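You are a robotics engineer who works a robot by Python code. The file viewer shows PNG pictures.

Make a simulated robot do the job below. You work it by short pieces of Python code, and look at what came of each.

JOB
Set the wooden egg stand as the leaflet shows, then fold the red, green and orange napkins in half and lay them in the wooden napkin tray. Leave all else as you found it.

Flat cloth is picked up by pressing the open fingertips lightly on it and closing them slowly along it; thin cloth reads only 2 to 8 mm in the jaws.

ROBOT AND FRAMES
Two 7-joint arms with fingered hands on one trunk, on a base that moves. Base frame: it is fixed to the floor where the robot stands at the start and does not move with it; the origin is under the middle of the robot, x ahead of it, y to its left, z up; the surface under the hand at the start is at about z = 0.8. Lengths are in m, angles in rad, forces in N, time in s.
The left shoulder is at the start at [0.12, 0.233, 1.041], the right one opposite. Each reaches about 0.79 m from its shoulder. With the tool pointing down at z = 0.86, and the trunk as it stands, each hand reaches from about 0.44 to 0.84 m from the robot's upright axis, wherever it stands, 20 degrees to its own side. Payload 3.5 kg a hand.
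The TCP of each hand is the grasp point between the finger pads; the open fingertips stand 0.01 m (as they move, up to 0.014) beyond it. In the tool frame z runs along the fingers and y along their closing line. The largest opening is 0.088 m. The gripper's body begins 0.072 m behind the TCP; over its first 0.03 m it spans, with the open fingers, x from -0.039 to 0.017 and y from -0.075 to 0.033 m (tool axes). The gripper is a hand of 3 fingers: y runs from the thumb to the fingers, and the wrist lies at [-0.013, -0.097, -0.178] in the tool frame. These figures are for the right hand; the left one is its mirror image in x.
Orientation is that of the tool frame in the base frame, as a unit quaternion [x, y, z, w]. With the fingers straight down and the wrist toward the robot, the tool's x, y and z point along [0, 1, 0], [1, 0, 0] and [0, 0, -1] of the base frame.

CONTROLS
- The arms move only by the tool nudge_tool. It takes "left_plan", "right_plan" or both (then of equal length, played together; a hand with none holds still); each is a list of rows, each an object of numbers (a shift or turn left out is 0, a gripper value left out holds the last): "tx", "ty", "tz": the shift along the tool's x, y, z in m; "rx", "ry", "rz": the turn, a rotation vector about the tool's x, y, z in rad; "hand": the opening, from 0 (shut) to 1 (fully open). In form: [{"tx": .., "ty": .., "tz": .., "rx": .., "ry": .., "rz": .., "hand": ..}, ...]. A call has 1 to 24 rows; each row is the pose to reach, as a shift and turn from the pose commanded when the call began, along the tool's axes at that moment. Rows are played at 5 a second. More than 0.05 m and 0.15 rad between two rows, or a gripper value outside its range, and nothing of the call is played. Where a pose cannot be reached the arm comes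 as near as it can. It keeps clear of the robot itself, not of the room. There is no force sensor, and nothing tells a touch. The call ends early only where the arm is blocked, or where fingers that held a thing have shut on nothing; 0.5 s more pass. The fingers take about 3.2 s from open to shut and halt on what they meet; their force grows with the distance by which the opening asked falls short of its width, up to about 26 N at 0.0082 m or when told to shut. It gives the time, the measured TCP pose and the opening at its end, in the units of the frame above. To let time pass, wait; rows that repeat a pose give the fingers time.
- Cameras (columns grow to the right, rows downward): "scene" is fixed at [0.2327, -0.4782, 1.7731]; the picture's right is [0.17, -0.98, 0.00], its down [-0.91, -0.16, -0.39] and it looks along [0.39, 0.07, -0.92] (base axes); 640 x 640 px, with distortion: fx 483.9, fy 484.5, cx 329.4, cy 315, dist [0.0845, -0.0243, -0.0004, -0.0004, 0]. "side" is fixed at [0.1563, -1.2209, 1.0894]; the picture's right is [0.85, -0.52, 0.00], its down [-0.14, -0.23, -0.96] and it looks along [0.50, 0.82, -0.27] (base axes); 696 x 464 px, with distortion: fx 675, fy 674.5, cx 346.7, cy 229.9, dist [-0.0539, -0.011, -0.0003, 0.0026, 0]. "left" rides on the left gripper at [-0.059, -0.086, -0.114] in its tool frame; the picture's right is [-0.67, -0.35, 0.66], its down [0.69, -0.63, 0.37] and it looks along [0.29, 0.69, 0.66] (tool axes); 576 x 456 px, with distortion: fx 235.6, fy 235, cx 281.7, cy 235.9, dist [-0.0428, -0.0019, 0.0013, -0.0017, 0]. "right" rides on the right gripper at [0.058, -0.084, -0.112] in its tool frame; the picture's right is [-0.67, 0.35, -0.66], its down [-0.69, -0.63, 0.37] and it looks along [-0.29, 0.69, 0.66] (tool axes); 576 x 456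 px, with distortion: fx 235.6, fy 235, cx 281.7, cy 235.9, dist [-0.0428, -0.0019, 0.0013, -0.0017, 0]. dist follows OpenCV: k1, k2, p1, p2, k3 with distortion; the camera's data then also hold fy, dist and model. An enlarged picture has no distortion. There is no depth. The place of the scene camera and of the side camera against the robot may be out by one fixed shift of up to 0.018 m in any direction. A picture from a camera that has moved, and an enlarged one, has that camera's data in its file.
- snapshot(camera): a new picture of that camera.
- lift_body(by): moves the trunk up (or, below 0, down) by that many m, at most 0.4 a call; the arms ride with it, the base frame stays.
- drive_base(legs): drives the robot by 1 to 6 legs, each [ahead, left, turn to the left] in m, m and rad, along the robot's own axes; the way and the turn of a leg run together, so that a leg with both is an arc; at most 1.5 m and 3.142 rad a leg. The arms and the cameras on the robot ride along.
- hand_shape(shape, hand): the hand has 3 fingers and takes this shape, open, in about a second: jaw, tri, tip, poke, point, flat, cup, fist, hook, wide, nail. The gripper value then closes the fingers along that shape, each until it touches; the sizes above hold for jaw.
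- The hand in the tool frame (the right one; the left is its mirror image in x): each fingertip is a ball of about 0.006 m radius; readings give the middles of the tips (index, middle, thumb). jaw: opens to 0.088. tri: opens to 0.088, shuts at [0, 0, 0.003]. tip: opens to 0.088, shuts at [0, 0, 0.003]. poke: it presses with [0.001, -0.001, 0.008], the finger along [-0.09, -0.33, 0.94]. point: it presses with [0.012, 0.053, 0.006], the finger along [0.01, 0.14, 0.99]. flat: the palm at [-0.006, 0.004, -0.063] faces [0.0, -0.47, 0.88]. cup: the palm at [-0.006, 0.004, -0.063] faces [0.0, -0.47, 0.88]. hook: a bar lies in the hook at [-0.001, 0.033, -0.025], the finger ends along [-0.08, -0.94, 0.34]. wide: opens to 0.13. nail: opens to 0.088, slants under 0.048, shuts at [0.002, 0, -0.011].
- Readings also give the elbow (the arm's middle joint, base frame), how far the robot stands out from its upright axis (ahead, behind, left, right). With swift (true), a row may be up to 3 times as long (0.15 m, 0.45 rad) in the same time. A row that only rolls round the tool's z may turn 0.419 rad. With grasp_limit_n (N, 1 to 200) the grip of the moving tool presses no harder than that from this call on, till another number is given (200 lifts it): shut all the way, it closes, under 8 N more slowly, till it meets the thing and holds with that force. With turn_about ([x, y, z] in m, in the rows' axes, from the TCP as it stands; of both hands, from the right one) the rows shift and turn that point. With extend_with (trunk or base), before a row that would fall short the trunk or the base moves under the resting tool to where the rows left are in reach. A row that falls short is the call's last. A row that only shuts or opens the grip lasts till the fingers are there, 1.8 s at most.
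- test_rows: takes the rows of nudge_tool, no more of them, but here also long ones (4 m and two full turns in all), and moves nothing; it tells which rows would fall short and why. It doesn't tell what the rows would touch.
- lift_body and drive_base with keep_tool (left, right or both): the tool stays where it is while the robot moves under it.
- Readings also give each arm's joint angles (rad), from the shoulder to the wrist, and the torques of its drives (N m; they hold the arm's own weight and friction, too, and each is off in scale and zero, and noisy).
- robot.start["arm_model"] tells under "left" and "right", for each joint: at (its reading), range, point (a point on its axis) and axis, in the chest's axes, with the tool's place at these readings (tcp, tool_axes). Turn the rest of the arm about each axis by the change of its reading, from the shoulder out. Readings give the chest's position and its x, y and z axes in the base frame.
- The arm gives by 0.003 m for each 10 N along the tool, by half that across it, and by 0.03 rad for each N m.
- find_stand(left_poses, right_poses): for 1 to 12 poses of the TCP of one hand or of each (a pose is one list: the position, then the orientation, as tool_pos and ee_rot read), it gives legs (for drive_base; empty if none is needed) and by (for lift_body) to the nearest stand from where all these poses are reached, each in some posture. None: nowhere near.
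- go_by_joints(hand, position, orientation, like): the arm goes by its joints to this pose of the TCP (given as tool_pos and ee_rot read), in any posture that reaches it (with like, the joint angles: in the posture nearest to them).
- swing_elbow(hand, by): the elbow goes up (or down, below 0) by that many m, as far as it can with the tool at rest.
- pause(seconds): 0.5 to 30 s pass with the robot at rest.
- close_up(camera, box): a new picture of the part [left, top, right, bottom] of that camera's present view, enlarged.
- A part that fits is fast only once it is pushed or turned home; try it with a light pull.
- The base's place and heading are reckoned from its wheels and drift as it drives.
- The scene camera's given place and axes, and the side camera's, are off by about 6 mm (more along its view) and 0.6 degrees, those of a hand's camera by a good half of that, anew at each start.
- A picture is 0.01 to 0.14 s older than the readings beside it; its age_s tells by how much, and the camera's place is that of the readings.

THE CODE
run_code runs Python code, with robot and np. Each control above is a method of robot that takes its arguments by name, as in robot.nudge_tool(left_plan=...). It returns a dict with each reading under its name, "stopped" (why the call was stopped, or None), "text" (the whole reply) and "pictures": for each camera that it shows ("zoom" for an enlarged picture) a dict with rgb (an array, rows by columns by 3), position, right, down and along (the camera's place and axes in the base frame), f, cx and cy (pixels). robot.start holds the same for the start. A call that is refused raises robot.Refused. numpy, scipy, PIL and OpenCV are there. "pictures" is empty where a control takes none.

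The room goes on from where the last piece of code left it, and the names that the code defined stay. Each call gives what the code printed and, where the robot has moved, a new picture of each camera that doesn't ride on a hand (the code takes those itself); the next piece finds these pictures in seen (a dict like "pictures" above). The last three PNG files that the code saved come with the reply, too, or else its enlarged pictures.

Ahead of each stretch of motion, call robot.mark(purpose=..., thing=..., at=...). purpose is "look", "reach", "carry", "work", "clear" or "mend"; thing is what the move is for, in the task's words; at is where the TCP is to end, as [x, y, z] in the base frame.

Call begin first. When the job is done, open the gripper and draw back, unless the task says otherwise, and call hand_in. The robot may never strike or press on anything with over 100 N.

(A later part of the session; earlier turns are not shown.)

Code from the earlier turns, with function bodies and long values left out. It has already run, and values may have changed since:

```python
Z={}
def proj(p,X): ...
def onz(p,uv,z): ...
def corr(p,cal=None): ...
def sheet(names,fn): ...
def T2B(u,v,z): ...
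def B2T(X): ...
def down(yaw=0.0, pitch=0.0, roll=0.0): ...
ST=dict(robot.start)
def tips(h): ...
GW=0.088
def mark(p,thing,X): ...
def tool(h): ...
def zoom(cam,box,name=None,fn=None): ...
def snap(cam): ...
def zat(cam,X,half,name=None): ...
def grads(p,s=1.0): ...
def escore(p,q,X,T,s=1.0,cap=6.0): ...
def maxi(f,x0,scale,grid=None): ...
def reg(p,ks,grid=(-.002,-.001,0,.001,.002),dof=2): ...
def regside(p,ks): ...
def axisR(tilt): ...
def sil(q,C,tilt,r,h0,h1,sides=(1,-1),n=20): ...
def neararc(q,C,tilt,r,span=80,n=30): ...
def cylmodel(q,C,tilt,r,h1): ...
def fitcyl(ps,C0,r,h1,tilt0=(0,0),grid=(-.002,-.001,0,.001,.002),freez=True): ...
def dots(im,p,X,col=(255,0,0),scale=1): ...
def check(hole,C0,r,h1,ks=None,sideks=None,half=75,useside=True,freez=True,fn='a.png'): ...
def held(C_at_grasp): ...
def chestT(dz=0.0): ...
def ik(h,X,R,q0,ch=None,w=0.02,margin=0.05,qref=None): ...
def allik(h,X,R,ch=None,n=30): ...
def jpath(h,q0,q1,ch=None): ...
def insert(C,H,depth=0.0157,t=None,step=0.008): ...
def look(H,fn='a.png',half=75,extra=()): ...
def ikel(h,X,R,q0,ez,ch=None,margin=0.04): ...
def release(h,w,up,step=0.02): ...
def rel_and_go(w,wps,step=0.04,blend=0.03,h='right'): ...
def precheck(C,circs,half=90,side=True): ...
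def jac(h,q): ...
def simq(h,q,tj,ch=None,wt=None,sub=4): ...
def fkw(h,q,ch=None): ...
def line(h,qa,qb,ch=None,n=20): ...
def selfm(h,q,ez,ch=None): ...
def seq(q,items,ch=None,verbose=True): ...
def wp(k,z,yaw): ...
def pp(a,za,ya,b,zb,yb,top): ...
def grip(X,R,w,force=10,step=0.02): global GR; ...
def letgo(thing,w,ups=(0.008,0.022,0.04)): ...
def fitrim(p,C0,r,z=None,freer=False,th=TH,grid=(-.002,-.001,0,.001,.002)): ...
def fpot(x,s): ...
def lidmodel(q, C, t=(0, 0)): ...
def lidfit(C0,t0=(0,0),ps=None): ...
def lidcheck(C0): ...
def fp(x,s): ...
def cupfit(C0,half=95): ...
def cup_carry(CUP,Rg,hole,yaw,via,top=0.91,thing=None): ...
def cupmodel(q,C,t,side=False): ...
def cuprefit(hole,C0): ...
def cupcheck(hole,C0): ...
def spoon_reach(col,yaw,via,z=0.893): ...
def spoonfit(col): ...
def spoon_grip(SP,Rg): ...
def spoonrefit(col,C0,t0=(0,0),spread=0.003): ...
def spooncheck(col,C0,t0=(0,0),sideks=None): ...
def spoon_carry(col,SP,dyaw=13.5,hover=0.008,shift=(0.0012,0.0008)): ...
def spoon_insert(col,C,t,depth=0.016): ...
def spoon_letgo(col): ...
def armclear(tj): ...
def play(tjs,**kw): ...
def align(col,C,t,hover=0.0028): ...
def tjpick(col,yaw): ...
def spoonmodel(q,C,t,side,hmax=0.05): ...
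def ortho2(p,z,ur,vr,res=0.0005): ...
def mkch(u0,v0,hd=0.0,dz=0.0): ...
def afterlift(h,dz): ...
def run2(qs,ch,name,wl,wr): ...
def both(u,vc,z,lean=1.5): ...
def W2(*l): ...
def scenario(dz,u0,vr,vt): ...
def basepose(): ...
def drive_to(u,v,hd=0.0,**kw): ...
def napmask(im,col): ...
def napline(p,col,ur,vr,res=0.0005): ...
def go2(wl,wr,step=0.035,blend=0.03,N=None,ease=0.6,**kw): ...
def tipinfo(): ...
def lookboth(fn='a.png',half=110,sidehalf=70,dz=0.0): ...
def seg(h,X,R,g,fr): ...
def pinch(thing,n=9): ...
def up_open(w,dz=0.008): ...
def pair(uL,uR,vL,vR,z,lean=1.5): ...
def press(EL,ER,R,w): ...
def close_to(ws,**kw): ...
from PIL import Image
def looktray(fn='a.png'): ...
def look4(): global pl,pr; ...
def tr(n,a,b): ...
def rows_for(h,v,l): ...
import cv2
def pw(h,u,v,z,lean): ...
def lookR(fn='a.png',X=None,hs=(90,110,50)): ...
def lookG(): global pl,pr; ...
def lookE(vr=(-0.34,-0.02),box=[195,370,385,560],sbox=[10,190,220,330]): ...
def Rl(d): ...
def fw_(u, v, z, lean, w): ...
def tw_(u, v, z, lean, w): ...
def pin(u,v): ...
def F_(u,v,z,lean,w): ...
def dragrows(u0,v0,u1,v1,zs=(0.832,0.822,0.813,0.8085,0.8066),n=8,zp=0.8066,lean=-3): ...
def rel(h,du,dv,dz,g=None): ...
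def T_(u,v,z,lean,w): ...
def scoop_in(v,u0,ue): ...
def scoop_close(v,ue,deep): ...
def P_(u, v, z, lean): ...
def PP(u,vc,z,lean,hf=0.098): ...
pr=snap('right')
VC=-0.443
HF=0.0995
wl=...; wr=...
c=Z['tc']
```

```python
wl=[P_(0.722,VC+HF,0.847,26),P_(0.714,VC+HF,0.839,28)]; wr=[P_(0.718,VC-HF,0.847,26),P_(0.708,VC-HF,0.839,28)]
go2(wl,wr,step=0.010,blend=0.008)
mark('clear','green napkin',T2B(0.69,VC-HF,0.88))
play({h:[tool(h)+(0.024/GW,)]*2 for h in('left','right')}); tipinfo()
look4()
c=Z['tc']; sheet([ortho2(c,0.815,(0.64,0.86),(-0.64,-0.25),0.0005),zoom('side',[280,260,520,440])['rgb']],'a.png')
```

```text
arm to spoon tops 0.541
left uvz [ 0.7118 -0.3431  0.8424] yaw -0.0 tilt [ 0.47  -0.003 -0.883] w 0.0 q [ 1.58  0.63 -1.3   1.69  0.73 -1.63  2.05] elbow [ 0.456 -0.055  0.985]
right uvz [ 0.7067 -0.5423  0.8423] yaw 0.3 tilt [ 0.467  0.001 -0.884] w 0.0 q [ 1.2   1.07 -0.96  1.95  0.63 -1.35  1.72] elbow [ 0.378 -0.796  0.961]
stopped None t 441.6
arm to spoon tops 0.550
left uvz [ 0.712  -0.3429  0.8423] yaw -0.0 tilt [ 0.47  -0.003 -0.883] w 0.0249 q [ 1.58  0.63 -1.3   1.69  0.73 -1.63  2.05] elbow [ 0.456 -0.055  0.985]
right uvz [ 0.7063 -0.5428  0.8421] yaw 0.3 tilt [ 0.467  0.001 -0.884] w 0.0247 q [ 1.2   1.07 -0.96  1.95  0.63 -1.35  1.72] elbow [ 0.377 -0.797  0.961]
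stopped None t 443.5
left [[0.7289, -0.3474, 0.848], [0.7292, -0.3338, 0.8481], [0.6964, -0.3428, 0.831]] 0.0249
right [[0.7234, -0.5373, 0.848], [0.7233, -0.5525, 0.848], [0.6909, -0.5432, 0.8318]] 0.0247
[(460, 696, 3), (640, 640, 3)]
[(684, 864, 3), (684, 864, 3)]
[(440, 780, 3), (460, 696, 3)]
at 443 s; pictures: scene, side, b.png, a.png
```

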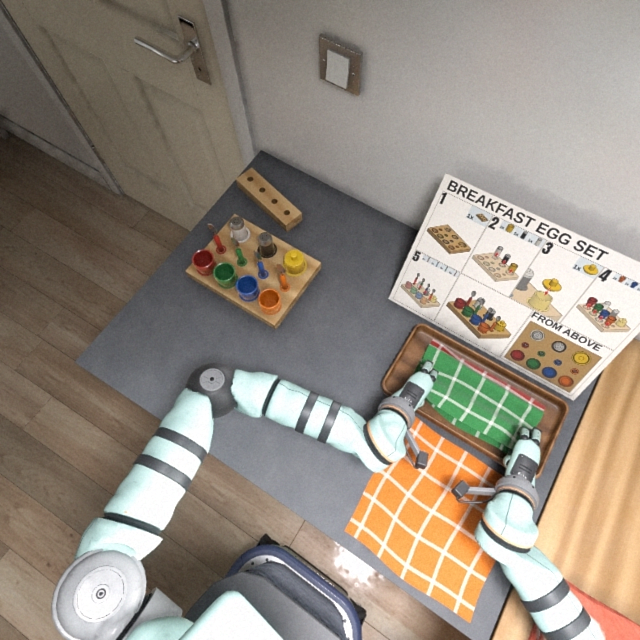

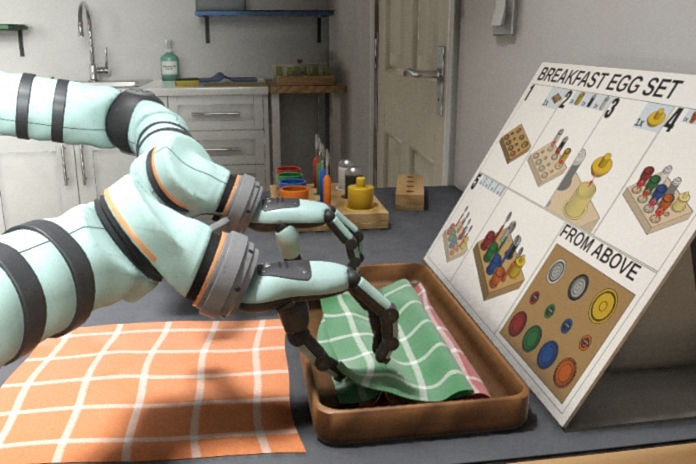

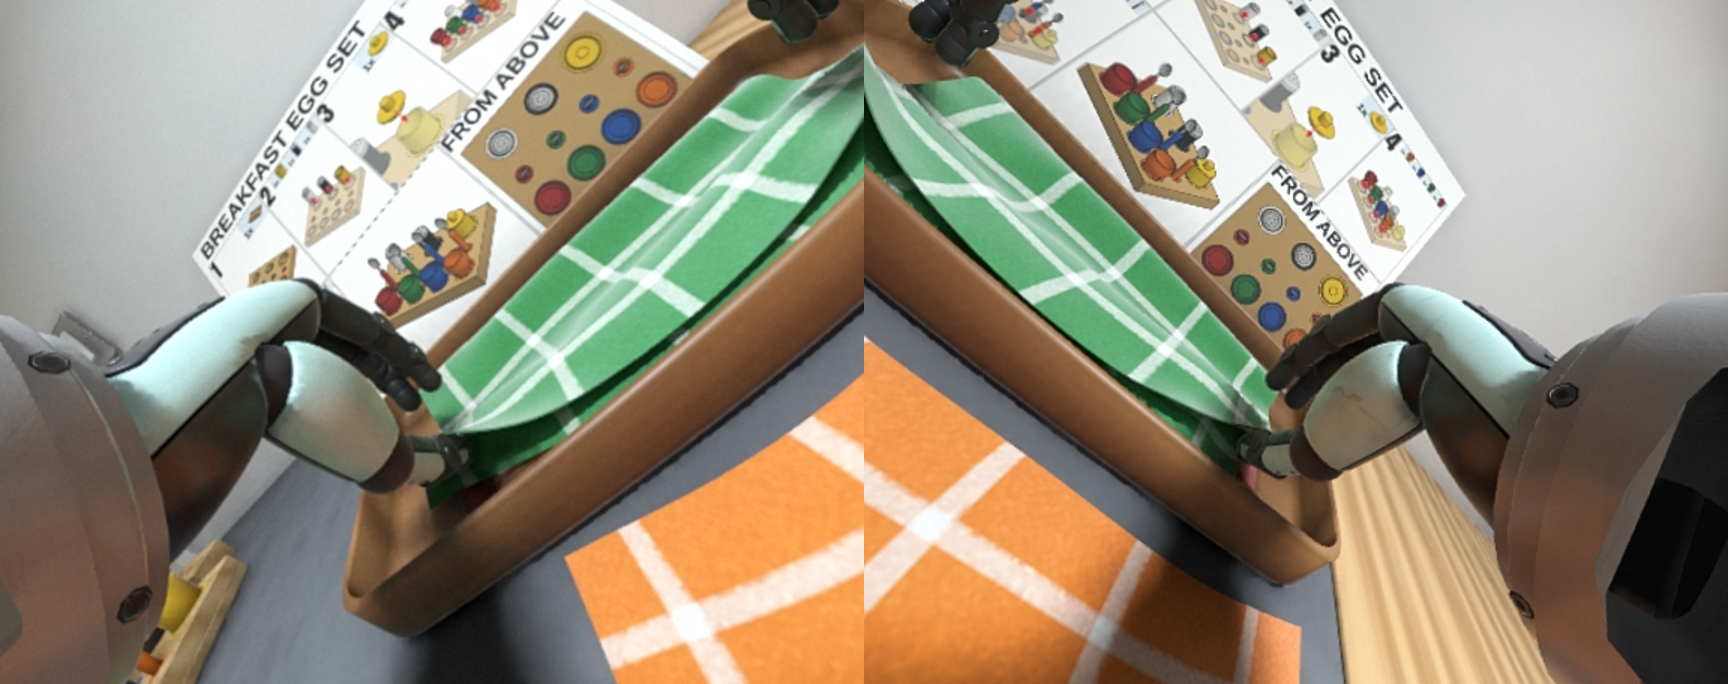

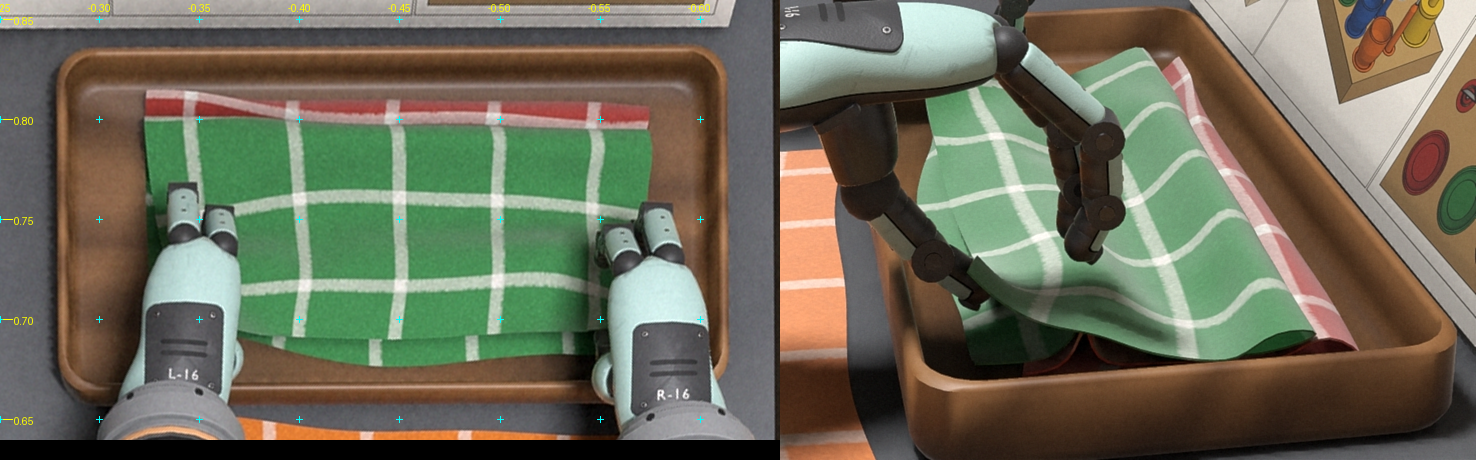

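```python
def retreat(h,v):
    X,R=tool(h); u,_,z=B2T(X); w0=0.0245
    return [(X+T2B(-0.011,0,0.003),R,w0),(X+T2B(-0.022,0,0.014),R,w0),(X+T2B(-0.045,0,0.045),Rl(20),0.030),(T2B(0.63,v,0.905),Rl(4),0.042)]
wl=retreat('left',-0.350); wr=retreat('right',-0.548)
mark('clear','green napkin',wr[-1][0])
go2(wl,wr,step=0.014,blend=0.006)
look4()
c=Z['tc']; sheet([ortho2(c,0.815,(0.64,0.86),(-0.64,-0.25),0.0005),zoom('side',[280,260,540,440])['rgb']],'a.png')
```

```text
arm to spoon tops 0.553
left uvz [ 0.63   -0.3507  0.9051] yaw 0.1 tilt [ 0.068 -0.002 -0.998] w 0.0409 q [ 1.73  0.67 -1.11  1.79  1.51 -1.98  2.06] elbow [ 0.462 -0.058  1.039]
right uvz [ 0.6293 -0.5486  0.9051] yaw -0.0 tilt [ 0.079 -0.004 -0.997] w 0.0409 q [ 1.42  1.21 -0.88  2.06  1.48 -1.73  1.7 ] elbow [ 0.378 -0.809  1.032]
stopped None t 446.0
[(460, 696, 3), (640, 640, 3)]
[(684, 864, 3), (684, 864, 3)]
[(440, 780, 3), (460, 696, 3)]
at 446 s; pictures: scene, side, b.png, a.png
```

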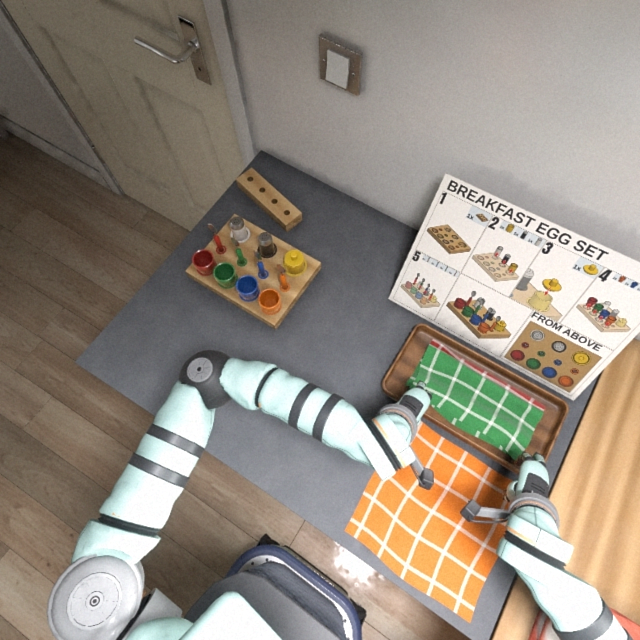

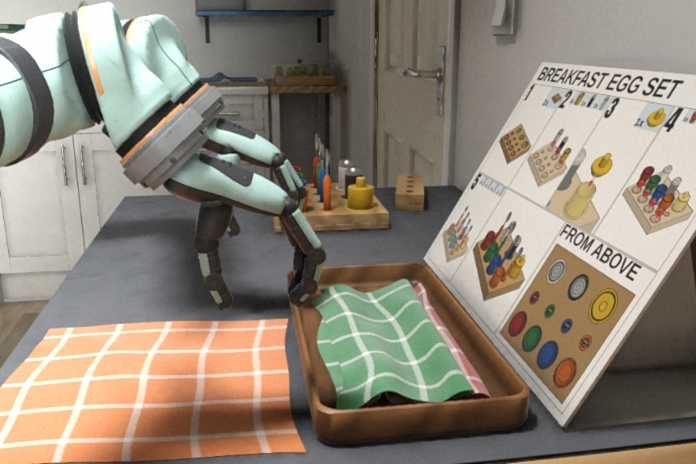

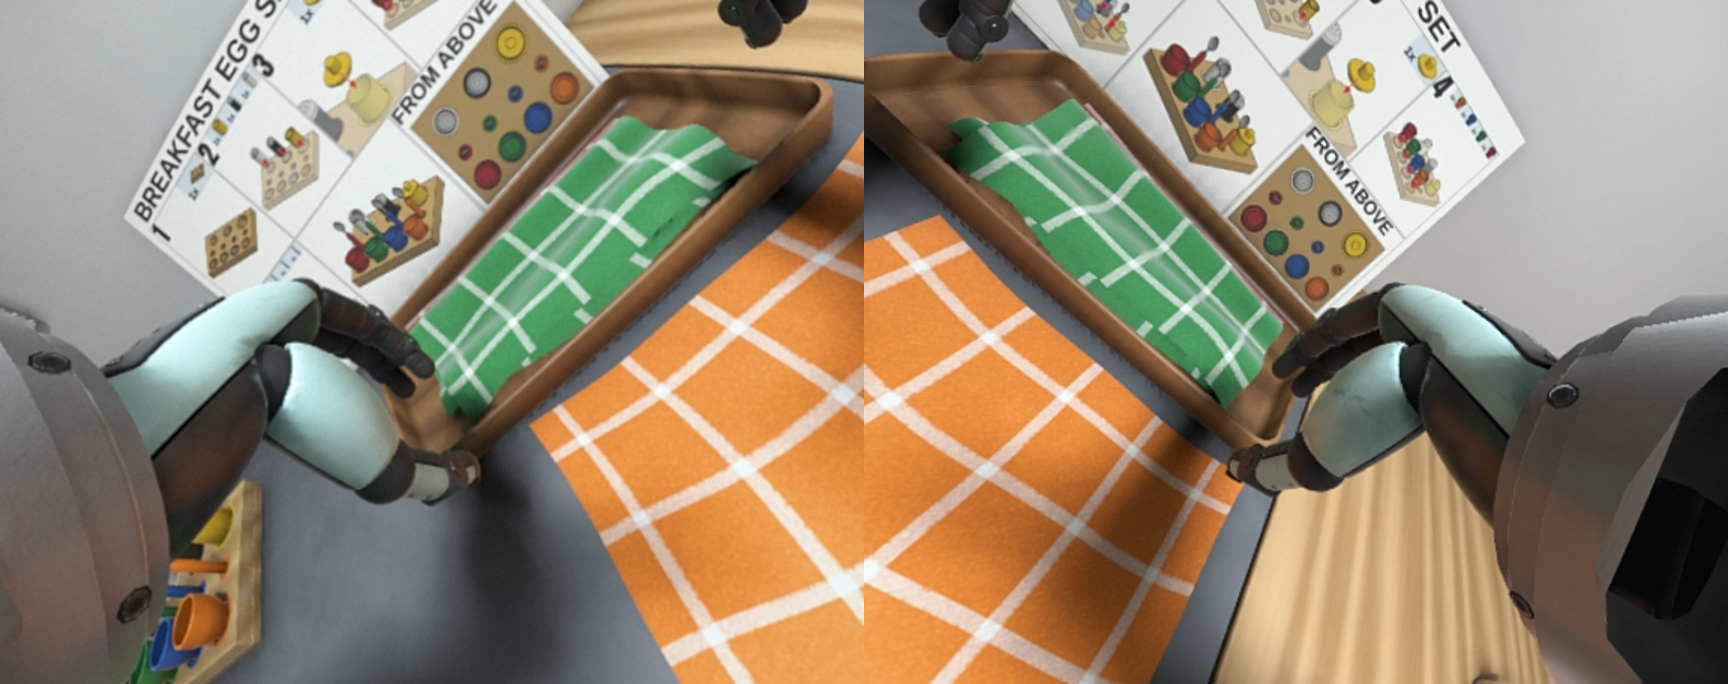

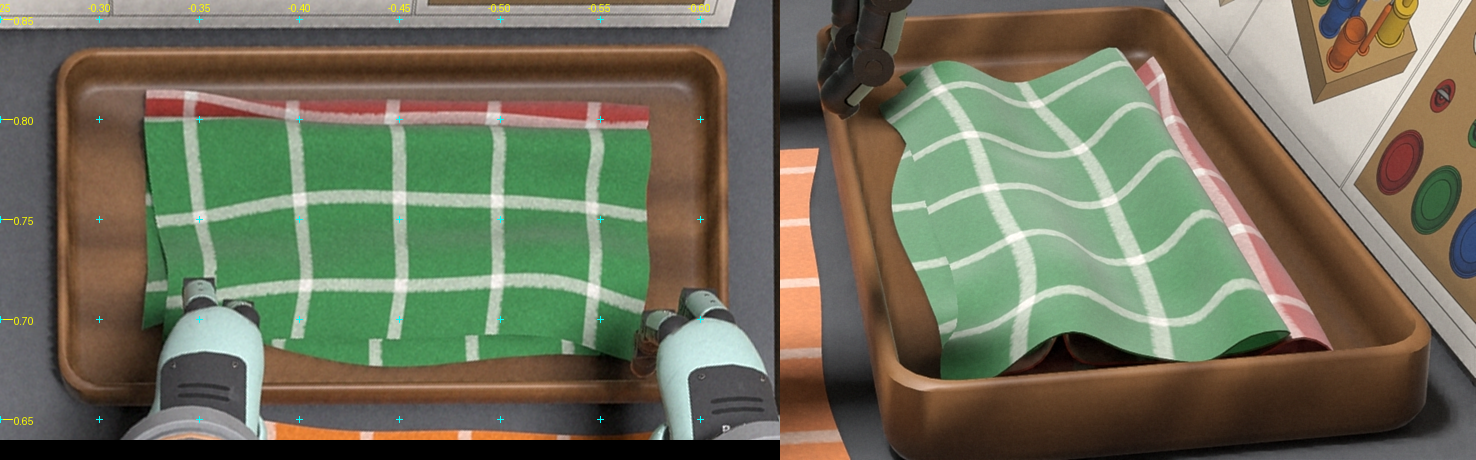

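```python
qs={h:np.array(ST[h+'_joint angles']) for h in('left','right')}
print(ST['stands out'])
for (u0,v0) in((-0.14,-0.36),(-0.14,-0.39)):
    print(u0,v0); ch=mkch(u0,v0); vc=-0.475
    q=run2(qs,ch,'press',*W2(both(0.415,vc,0.85,-3),both(0.412,vc,0.812,-3)))
    q=run2(q,ch,'drag',*W2(both(0.365,vc,0.812,-3)))
    q=run2(q,ch,'roll',*W2(both(0.37,vc,0.80,38),both(0.387,vc,0.803,38)))
    q=run2(q,ch,'lift',*W2(both(0.395,vc,0.865,34),both(0.47,vc+0.02,1.10,8)))
```

```text
[0.64, 0.26, 0.35, 0.52]
-0.14 -0.36
  press     left  [ 1.6   0.57 -1.2   1.76  1.43 -1.91  2.1 ] el [ 0.28 -0.08  0.98] minz 0.98 margin 0.73 err 0.000
  press     right [ 1.23  1.22 -0.92  2.07  1.37 -1.59  1.64] el [ 0.17 -0.83  0.99] minz 0.99 margin 0.44 err 0.000
  drag      left  [ 1.62  0.59 -1.25  1.93  1.5  -2.02  2.3 ] el [ 0.28 -0.08  0.99] minz 0.99 margin 0.58 err 0.000
  drag      right [ 1.19  1.3  -0.93  2.26  1.37 -1.64  1.77] el [ 0.15 -0.84  1.  ] minz 0.99 margin 0.25 err 0.000
  roll      left  [ 1.56  0.5  -1.59  2.03  0.82 -2.33  2.74] el [ 0.27 -0.09  0.96] minz 0.94 margin 0.24 err 0.000
  roll      right [ 0.82  1.23 -1.01  2.39  0.15 -1.55  2.07] el [ 0.11 -0.85  0.93] minz 0.93 margin 0.06 err 0.000
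  lift      left  [ 2.09  0.66 -0.98  1.45  1.79 -2.12  1.86] el [ 0.27 -0.1   1.14] minz 0.96 margin 0.28 err 0.000
  lift      right [ 1.85  1.14 -0.8   1.71  1.86 -2.    1.56] el [ 0.21 -0.77  1.12] minz 0.94 margin 0.06 err 0.000
-0.14 -0.39
  press     left  [ 1.57  0.66 -1.18  1.83  1.42 -1.9   2.07] el [ 0.27 -0.08  0.98] minz 0.98 margin 0.68 err 0.000
  press     right [ 1.28  1.13 -0.97  2.07  1.38 -1.67  1.72] el [ 0.19 -0.84  0.99] minz 0.99 margin 0.45 err 0.000
  drag      left  [ 1.58  0.68 -1.22  2.01  1.49 -2.01  2.27] el [ 0.27 -0.08  0.99] minz 0.98 margin 0.51 err 0.000
  drag      right [ 1.25  1.2  -0.98  2.25  1.39 -1.73  1.87] el [ 0.18 -0.85  0.99] minz 0.99 margin 0.26 err 0.000
  roll      left  [ 1.5   0.6  -1.56  2.11  0.73 -2.29  2.68] el [ 0.26 -0.09  0.95] minz 0.94 margin 0.31 err 0.000
  roll      right [ 0.95  1.14 -1.13  2.38  0.21 -1.69  2.14] el [ 0.14 -0.86  0.92] minz 0.92 margin 0.07 err 0.000
  lift      left  [ 2.06  0.74 -0.97  1.52  1.81 -2.11  1.84] el [ 0.26 -0.1   1.14] minz 0.95 margin 0.33 err 0.000
  lift      right [ 1.89  1.07 -0.83  1.69  1.85 -2.05  1.64] el [ 0.23 -0.78  1.12] minz 0.93 margin 0.06 err 0.000
at 446 s; pictures: none, as the robot has not moved
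```

```python
def movecam(p,h,X1,R1):
    X0,R0=tool(h); D=R1@R0.T; q=dict(p); q['position']=X1+D@(p['position']-X0)
    for k in('right','down','along'): q[k]=D@p[k]
    return q
po=movecam(corr(pr),'right',T2B(0.4669,-0.3236,1.1032),down(np.radians(-0.3),np.radians(8.1)))
for n,uv,z in(('towel far-left',(1330,612),0.81),('towel far-right',(1392,622),0.81),('box far-left base?',(1420,622),0.80),('box far-left top?',(1420,622),0.86),('box top',(1480,618),0.86),('box near',(1432,682),0.80),('counter edge',(1282,682),0.80),('counter edge',(1316,480),0.80)):
    print(n,B2T(onz(po,((uv[0]-864)/1.5,uv[1]/1.5),z)).round(3))
po=movecam(corr(pr),'right',T2B(0.3166,-0.2806,0.9687),down(0,0))
for n,uv,z in(('towel far-left',(1446,497),0.81),('towel near-left',(1437,607),0.81),('towel near-right',(1515,668),0.81),('counter edge',(1394,680),0.80),('counter edge',(1410,590),0.80)):
    print(n,B2T(onz(po,((uv[0]-864)/1.5,uv[1]/1.5),z)).round(3))
```

```text
towel far-left [[ 0.547 -0.699  0.81 ]]
towel far-right [[ 0.592 -0.851  0.81 ]]
box far-left base? [[ 0.632 -0.956  0.8  ]]
box far-left top? [[ 0.592 -0.854  0.86 ]]
box top [[ 0.683 -1.081  0.86 ]]
box near [[ 0.551 -0.994  0.8  ]]
counter edge [[ 0.449 -0.646  0.8  ]]
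counter edge [[ 0.725 -0.626  0.8  ]]
towel far-left [[ 0.546 -0.693  0.81 ]]
towel near-left [[ 0.389 -0.688  0.81 ]]
towel near-right [[ 0.394 -0.915  0.81 ]]
counter edge [[ 0.295 -0.634  0.8  ]]
counter edge [[ 0.389 -0.642  0.8  ]]
at 446 s; pictures: none, as the robot has not moved
```

```python
w=0.042
mark('reach','orange napkin',T2B(0.422,-0.574,0.84))
drive_to(-0.155,-0.36)
wl=[fw_(0.449,-0.378,0.838,-3,w)]; wr=[fw_(0.446,-0.573,0.838,-3,w)]
go2(wl,wr,step=0.022); tipinfo()
pl=snap('left'); pr=snap('right')
sheet([ortho2(pl,0.801,(0.35,0.52),(-0.53,-0.33),0.0003),ortho2(pr,0.801,(0.35,0.52),(-0.64,-0.44),0.0003)],'a.png')
sheet([np.array(Image.fromarray(pr['rgb']).resize((864,684)))],'b.png')
```

```text
base [-0.1583 -0.3567  0.    ] heading 0.4
left uvz [ 0.4216 -0.3513  0.9061] yaw 0.1 tilt [ 0.07  -0.003 -0.998] w 0.0409 q [ 1.73  0.67 -1.11  1.79  1.51 -1.98  2.06] elbow [ 0.255 -0.058  1.039]
right uvz [ 0.4212 -0.5487  0.9061] yaw -0.0 tilt [ 0.08  -0.002 -0.997] w 0.0409 q [ 1.42  1.21 -0.88  2.06  1.48 -1.73  1.7 ] elbow [ 0.171 -0.808  1.032]
stopped None t 448.0
arm to spoon tops 0.679
left uvz [ 0.4231 -0.3782  0.8413] yaw 0.2 tilt [-0.056  0.006 -0.998] w 0.0409 q [ 1.66  0.54 -1.16  1.63  1.47 -1.9   2.  ] elbow [ 0.258 -0.088  1.005]
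right uvz [ 0.4202 -0.5732  0.8412] yaw 0.1 tilt [-0.05   0.004 -0.999] w 0.0409 q [ 1.3   1.22 -0.9   1.99  1.46 -1.61  1.57] elbow [ 0.159 -0.818  1.007]
stopped None t 449.5
left [[0.4503, -0.3832, 0.8364], [0.4502, -0.368, 0.8368], [0.3958, -0.3784, 0.8406]] 0.0409
right [[0.4462, -0.5686, 0.8375], [0.4459, -0.5834, 0.8371], [0.3921, -0.5741, 0.8409]] 0.0409
[(567, 667, 3), (567, 667, 3)]
[(684, 864, 3)]
at 449 s; pictures: scene, side, a.png, b.png
```

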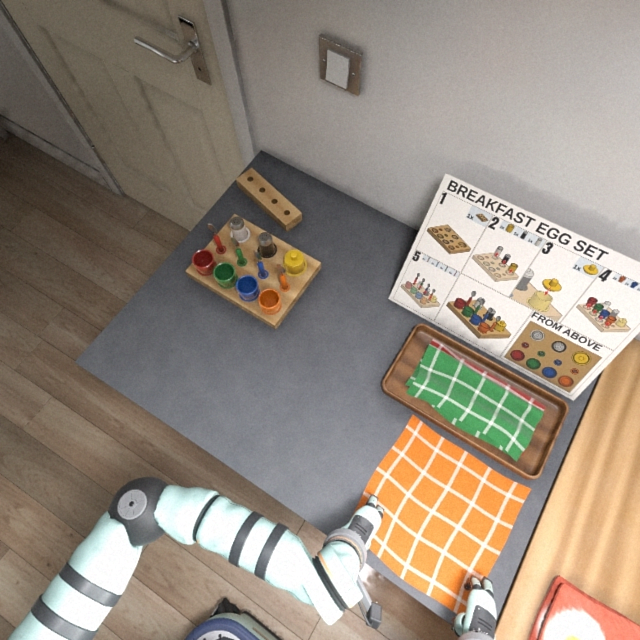

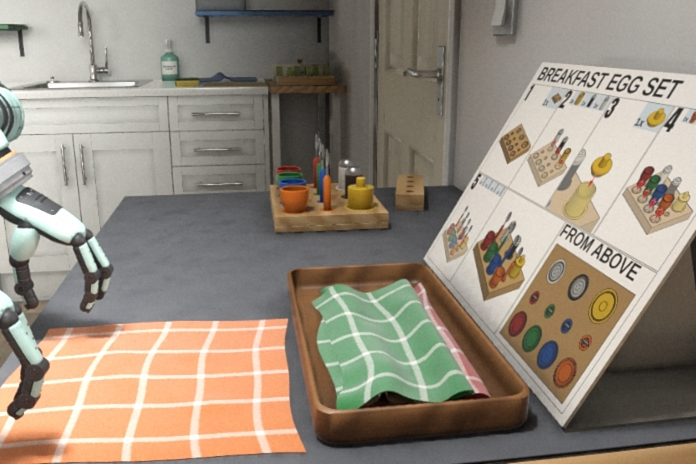

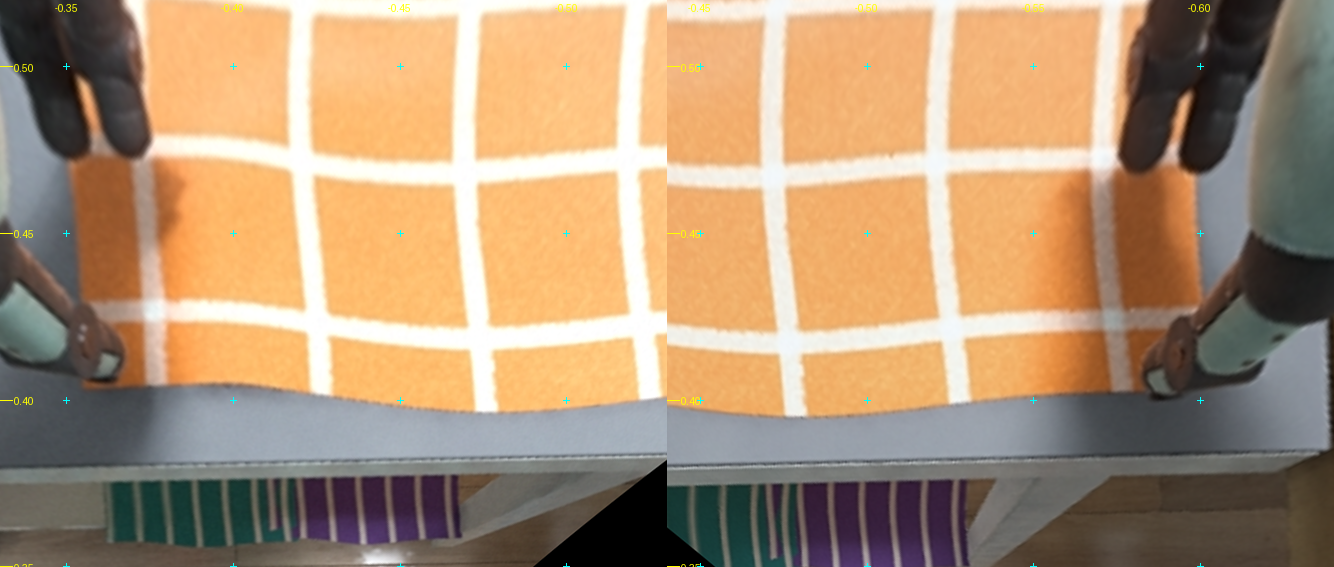

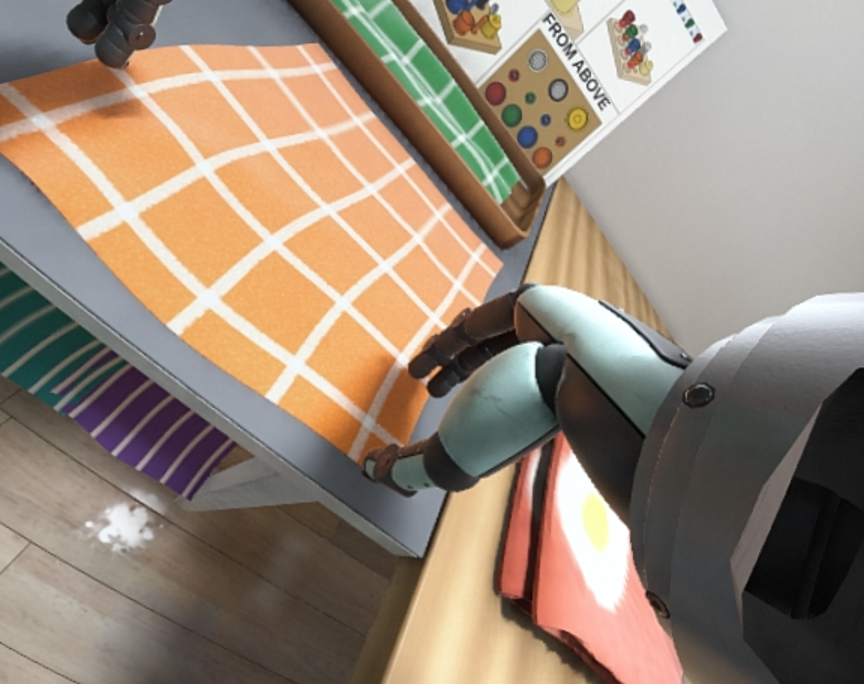

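```python
w=0.042
mark('work','orange napkin',T2B(0.385,-0.576,0.812))
zs=(0.831,0.821,0.8125,0.808,0.8062)
play({'left':dragrows(0.452,-0.379,0.408,-0.379,zs=zs,n=7,zp=0.8062),'right':dragrows(0.453,-0.576,0.413,-0.576,zs=zs,n=7,zp=0.8062)}); tipinfo()
def lookO():
    global pl,pr
    pl=snap('left'); pr=snap('right')
    sheet([ortho2(pl,0.801,(0.33,0.50),(-0.53,-0.33),0.0003),ortho2(pr,0.801,(0.33,0.50),(-0.64,-0.44),0.0003)],'a.png')
lookO()
```

```text
arm to spoon tops 0.674
left uvz [ 0.3826 -0.3785  0.8121] yaw -0.2 tilt [-0.042 -0.006 -0.999] w 0.0414 q [ 1.6   0.56 -1.21  1.8   1.43 -1.94  2.15] elbow [ 0.254 -0.079  0.987]
right uvz [ 0.3869 -0.5761  0.8118] yaw -0.1 tilt [-0.052 -0.006 -0.999] w 0.042 q [ 1.21  1.26 -0.92  2.11  1.37 -1.59  1.65] elbow [ 0.143 -0.83   0.998]
stopped None t 452.3
left [[0.4098, -0.3837, 0.8077], [0.4096, -0.3693, 0.8082], [0.3554, -0.3785, 0.811]] 0.0414
right [[0.4138, -0.5716, 0.8071], [0.4124, -0.5855, 0.8074], [0.3588, -0.5769, 0.8116]] 0.042
[(567, 667, 3), (567, 667, 3)]
at 452 s; pictures: scene, side, a.png
```

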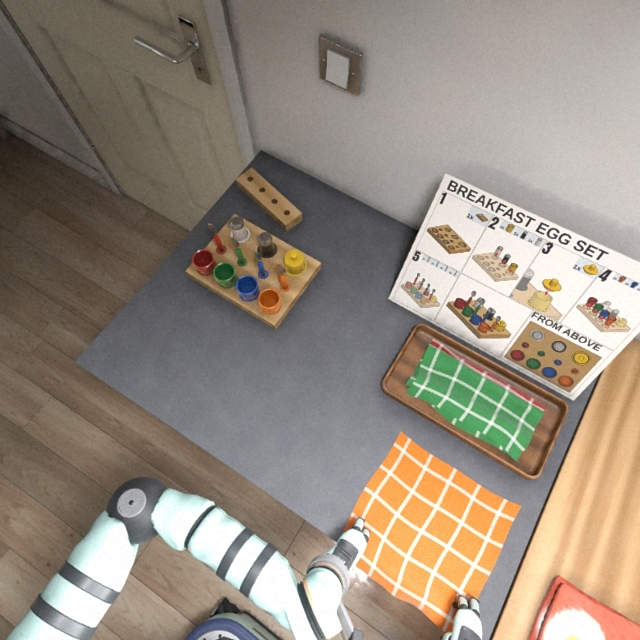

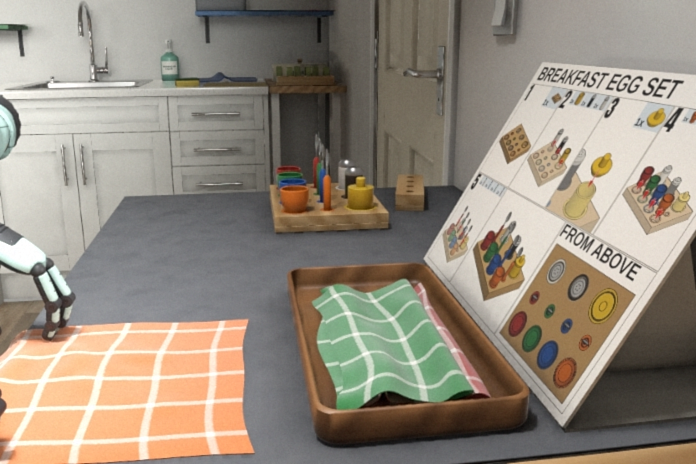

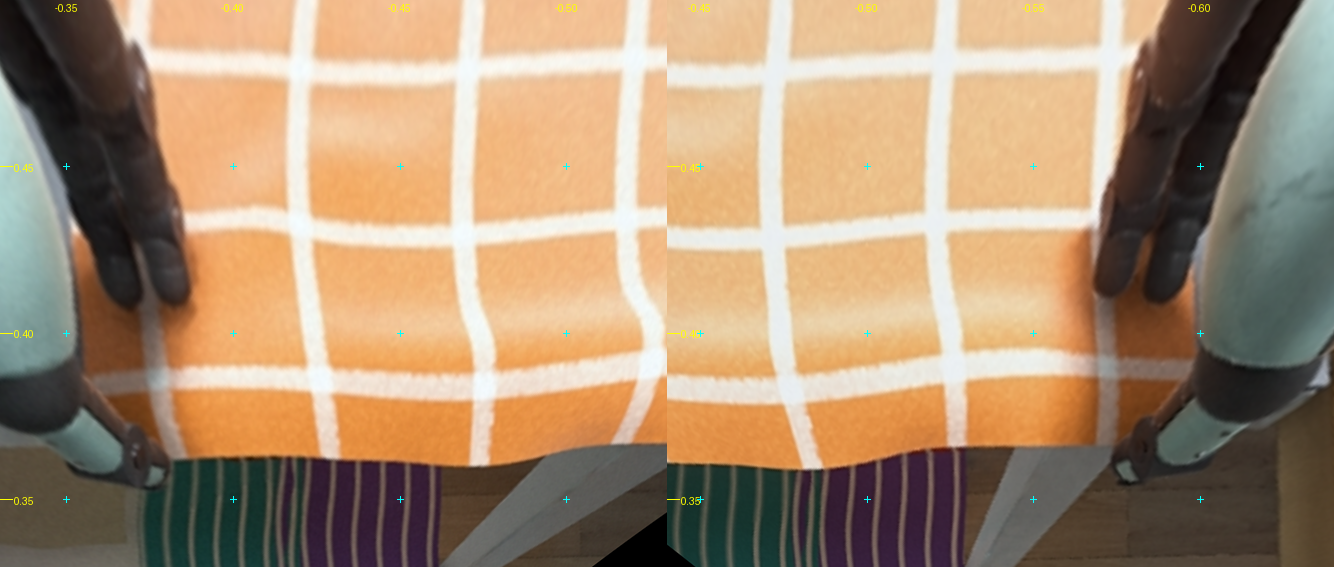

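```python
w=0.042; TH=37
def scoop_in2(v,u0,ue):
    l=[F_(u0,v,0.813,-3,w),F_(u0-0.004,v,0.818,0,w)]
    for k,th in enumerate((5,11,17,23,29,34)): l.append(F_(u0-0.004+(ue+0.015-u0+0.004)*min(1,(k+1)/3),v,0.818,th,w))
    l+=[T_(ue-0.025,v,0.7835,TH,w),T_(ue-0.015,v,0.7835,TH,w),T_(ue-0.0095,v,0.7865,TH,w)]
    return l
mark('reach','orange napkin',T2B(0.395,-0.578,0.803))
play({'left':scoop_in2(-0.379,0.409,0.3805),'right':scoop_in2(-0.578,0.413,0.3845)},minel=0.90); tipinfo()
a=zat('left',tips('left')[2],110); b=zat('right',tips('right')[2],110); sheet([a['rgb'],b['rgb']],'a.png')
```

```text
arm to spoon tops 0.699
left uvz [ 0.3901 -0.3795  0.8031] yaw -0.1 tilt [ 0.595  0.002 -0.804] w 0.0412 q [ 1.54  0.5  -1.53  1.96  0.75 -2.2   2.6 ] elbow [ 0.248 -0.089  0.954]
right uvz [ 0.395  -0.578   0.8045] yaw 0.1 tilt [ 0.602  0.001 -0.798] w 0.0422 q [ 0.82  1.23 -0.93  2.32  0.18 -1.44  2.  ] elbow [ 0.089 -0.848  0.934]
stopped None t 455.1
left [[0.4141, -0.3847, 0.8167], [0.4135, -0.3703, 0.8171], [0.3696, -0.3796, 0.7852]] 0.0412
right [[0.4187, -0.5734, 0.8182], [0.4181, -0.5879, 0.8184], [0.3736, -0.5788, 0.7862]] 0.0422
[(454, 576, 3), (454, 576, 3)]
at 455 s; pictures: scene, side, a.png
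```

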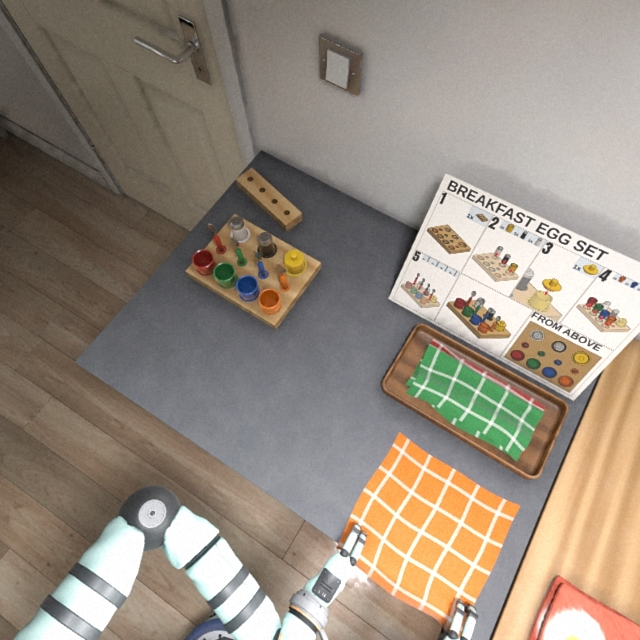

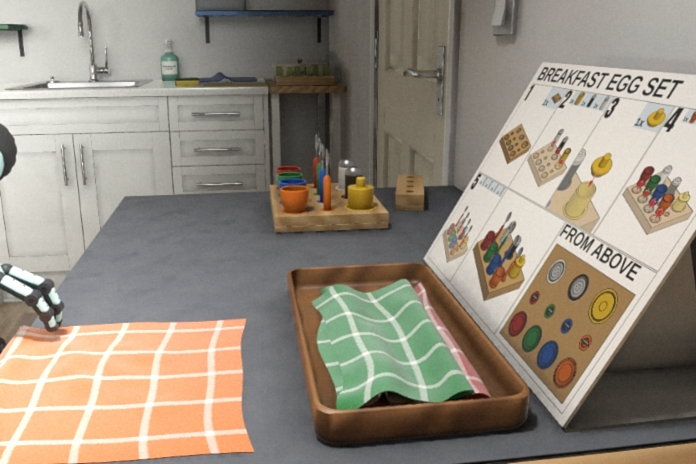

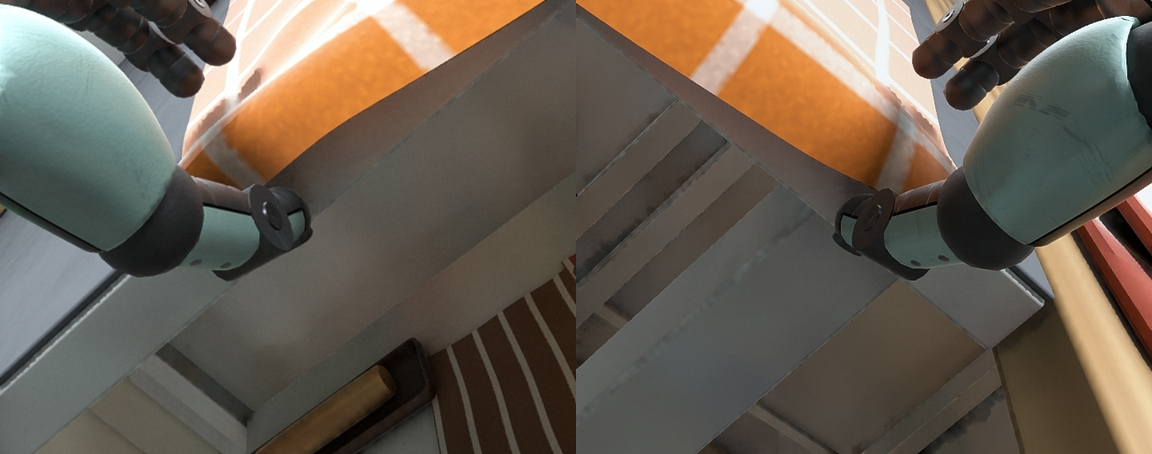

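```python
TL=tips('left'); TR=tips('right')
ps=[zat('right',TL[2],60),zat('left',TR[2],60),zat('scene',TL[2],25)]
ims=[]
for p,T in zip(ps,(TL,TR,TL)):
    im=p['rgb'].copy(); uv=proj(corr(p),T[2])[0]; print(uv); cv2.circle(im,(int(uv[0]),int(uv[1])),3,(0,0,255),-1); ims.append(im)
sheet(ims,'a.png')
pl=snap('left'); pr=snap('right')
sheet([np.array(Image.fromarray(pl['rgb']).resize((864,684))),np.array(Image.fromarray(pr['rgb']).resize((864,684)))],'b.png')
```

```text
[-288.10160421   87.99103722]
[732.94370284  76.87142213]
[323.20541306 326.8793499 ]
[(454, 576, 3), (454, 576, 3), (640, 640, 3)]
[(684, 864, 3), (684, 864, 3)]
at 455 s; pictures: a.png, b.png
```

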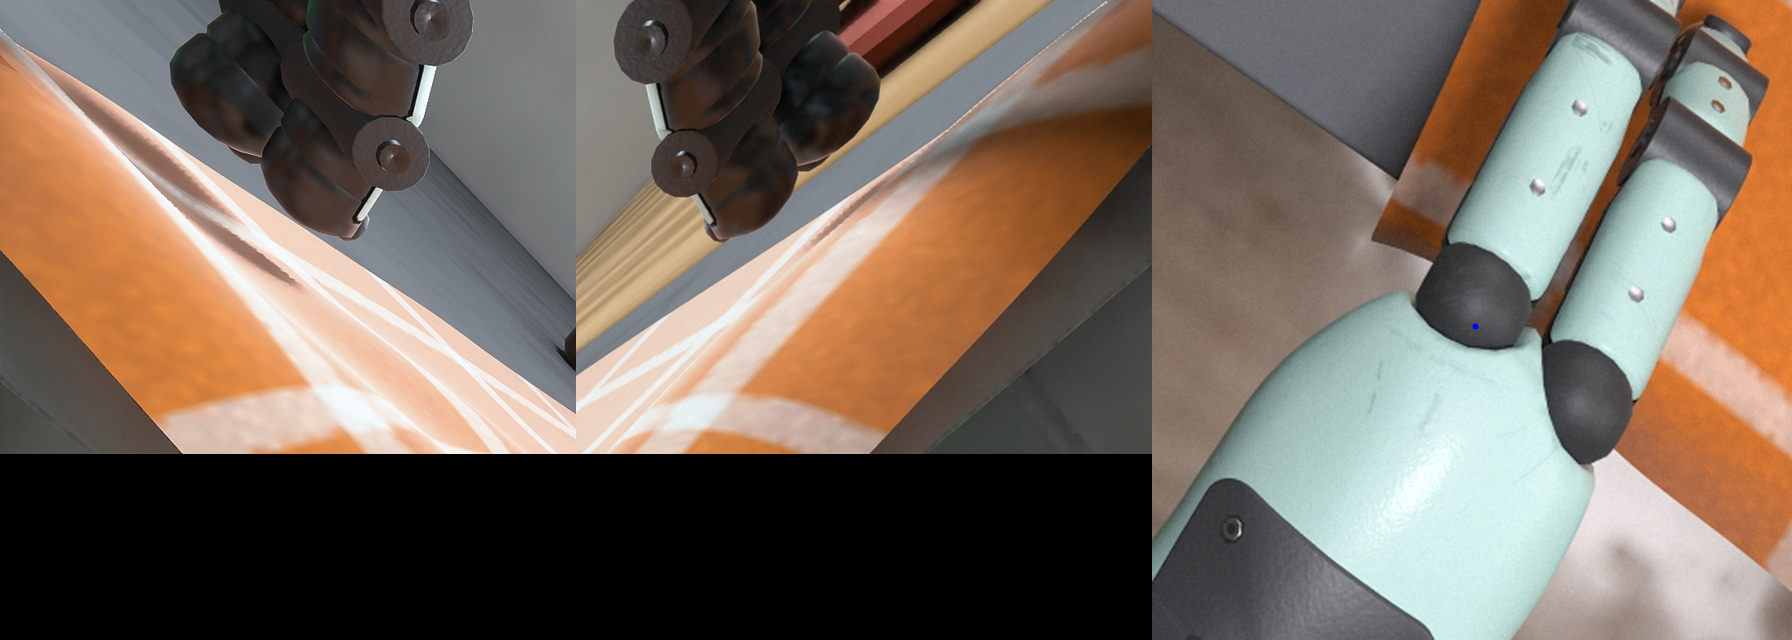

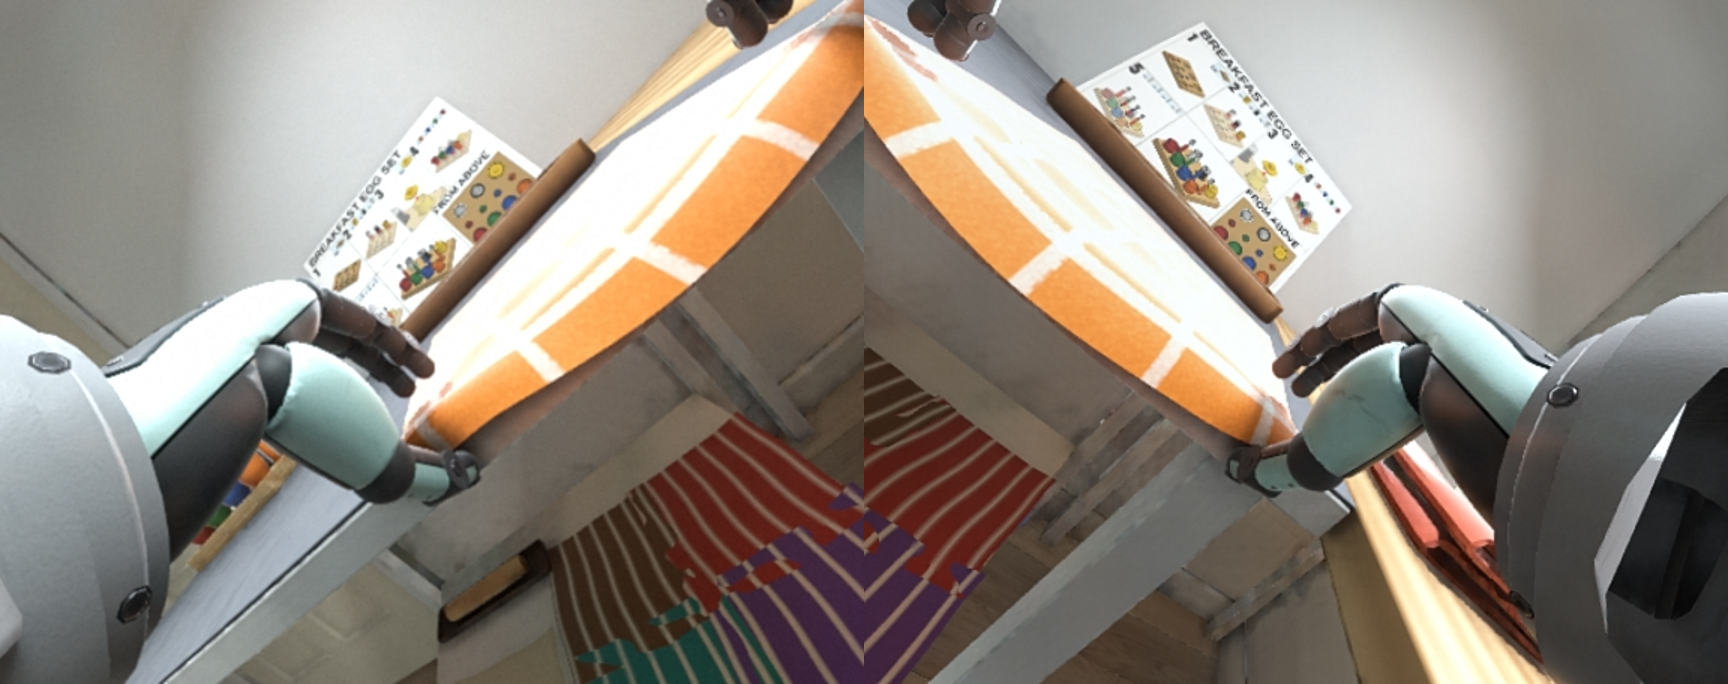

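```python
tr('h2',(553,378),(893,153)); tr('h3',(694,283),(1019,290)); tr('h4',(803,159),(1150,385))
tr('x2',(524,345),(945,122)); tr('x3',(627,244),(1066,243)); tr('x4',(746,127),(1185,335))
a=zat('left',tips('left')[2]+[0,0,0.005],50); b=zat('right',tips('right')[2]+[0,0,0.005],50); Z['za']=a; Z['zb']=b
ims=[]
for p,h,ue in((a,'left',0.3805),(b,'right',0.3845)):
    im=p['rgb'].copy(); T=tips(h)[2]; v=B2T(T)[1]
    for X,col in((T,(0,0,255)),(T2B(ue,v,0.8005),(0,255,0)),(T2B(ue-0.018,v,0.795),(255,0,255)),(T2B(ue-0.005,v,0.785),(0,255,255))):
        uv=proj(corr(p),X)[0]; cv2.circle(im,(int(uv[0]),int(uv[1])),3,col,-1)
    ims.append(im)
sheet(ims,'a.png')
```

```text
h2 [ 0.3726 -0.4264  0.7879] [[1.1, 1.1], [1.5, -1.0]]
h3 [ 0.3733 -0.4782  0.7809] [[0.3, 0.2], [0.3, -0.2]]
h4 [ 0.3841 -0.5311  0.7813] [[1.1, 0.8], [0.8, -0.8]]
x2 [ 0.3796 -0.4271  0.8026] [[-0.6, -0.7], [-0.8, 0.6]]
x3 [ 0.3854 -0.4752  0.8005] [[1.4, 1.2], [1.3, -1.2]]
x4 [ 0.3897 -0.527   0.8022] [[-2.0, -1.7], [-1.5, 1.5]]
[(454, 576, 3), (454, 576, 3)]
at 455 s; pictures: a.png
```

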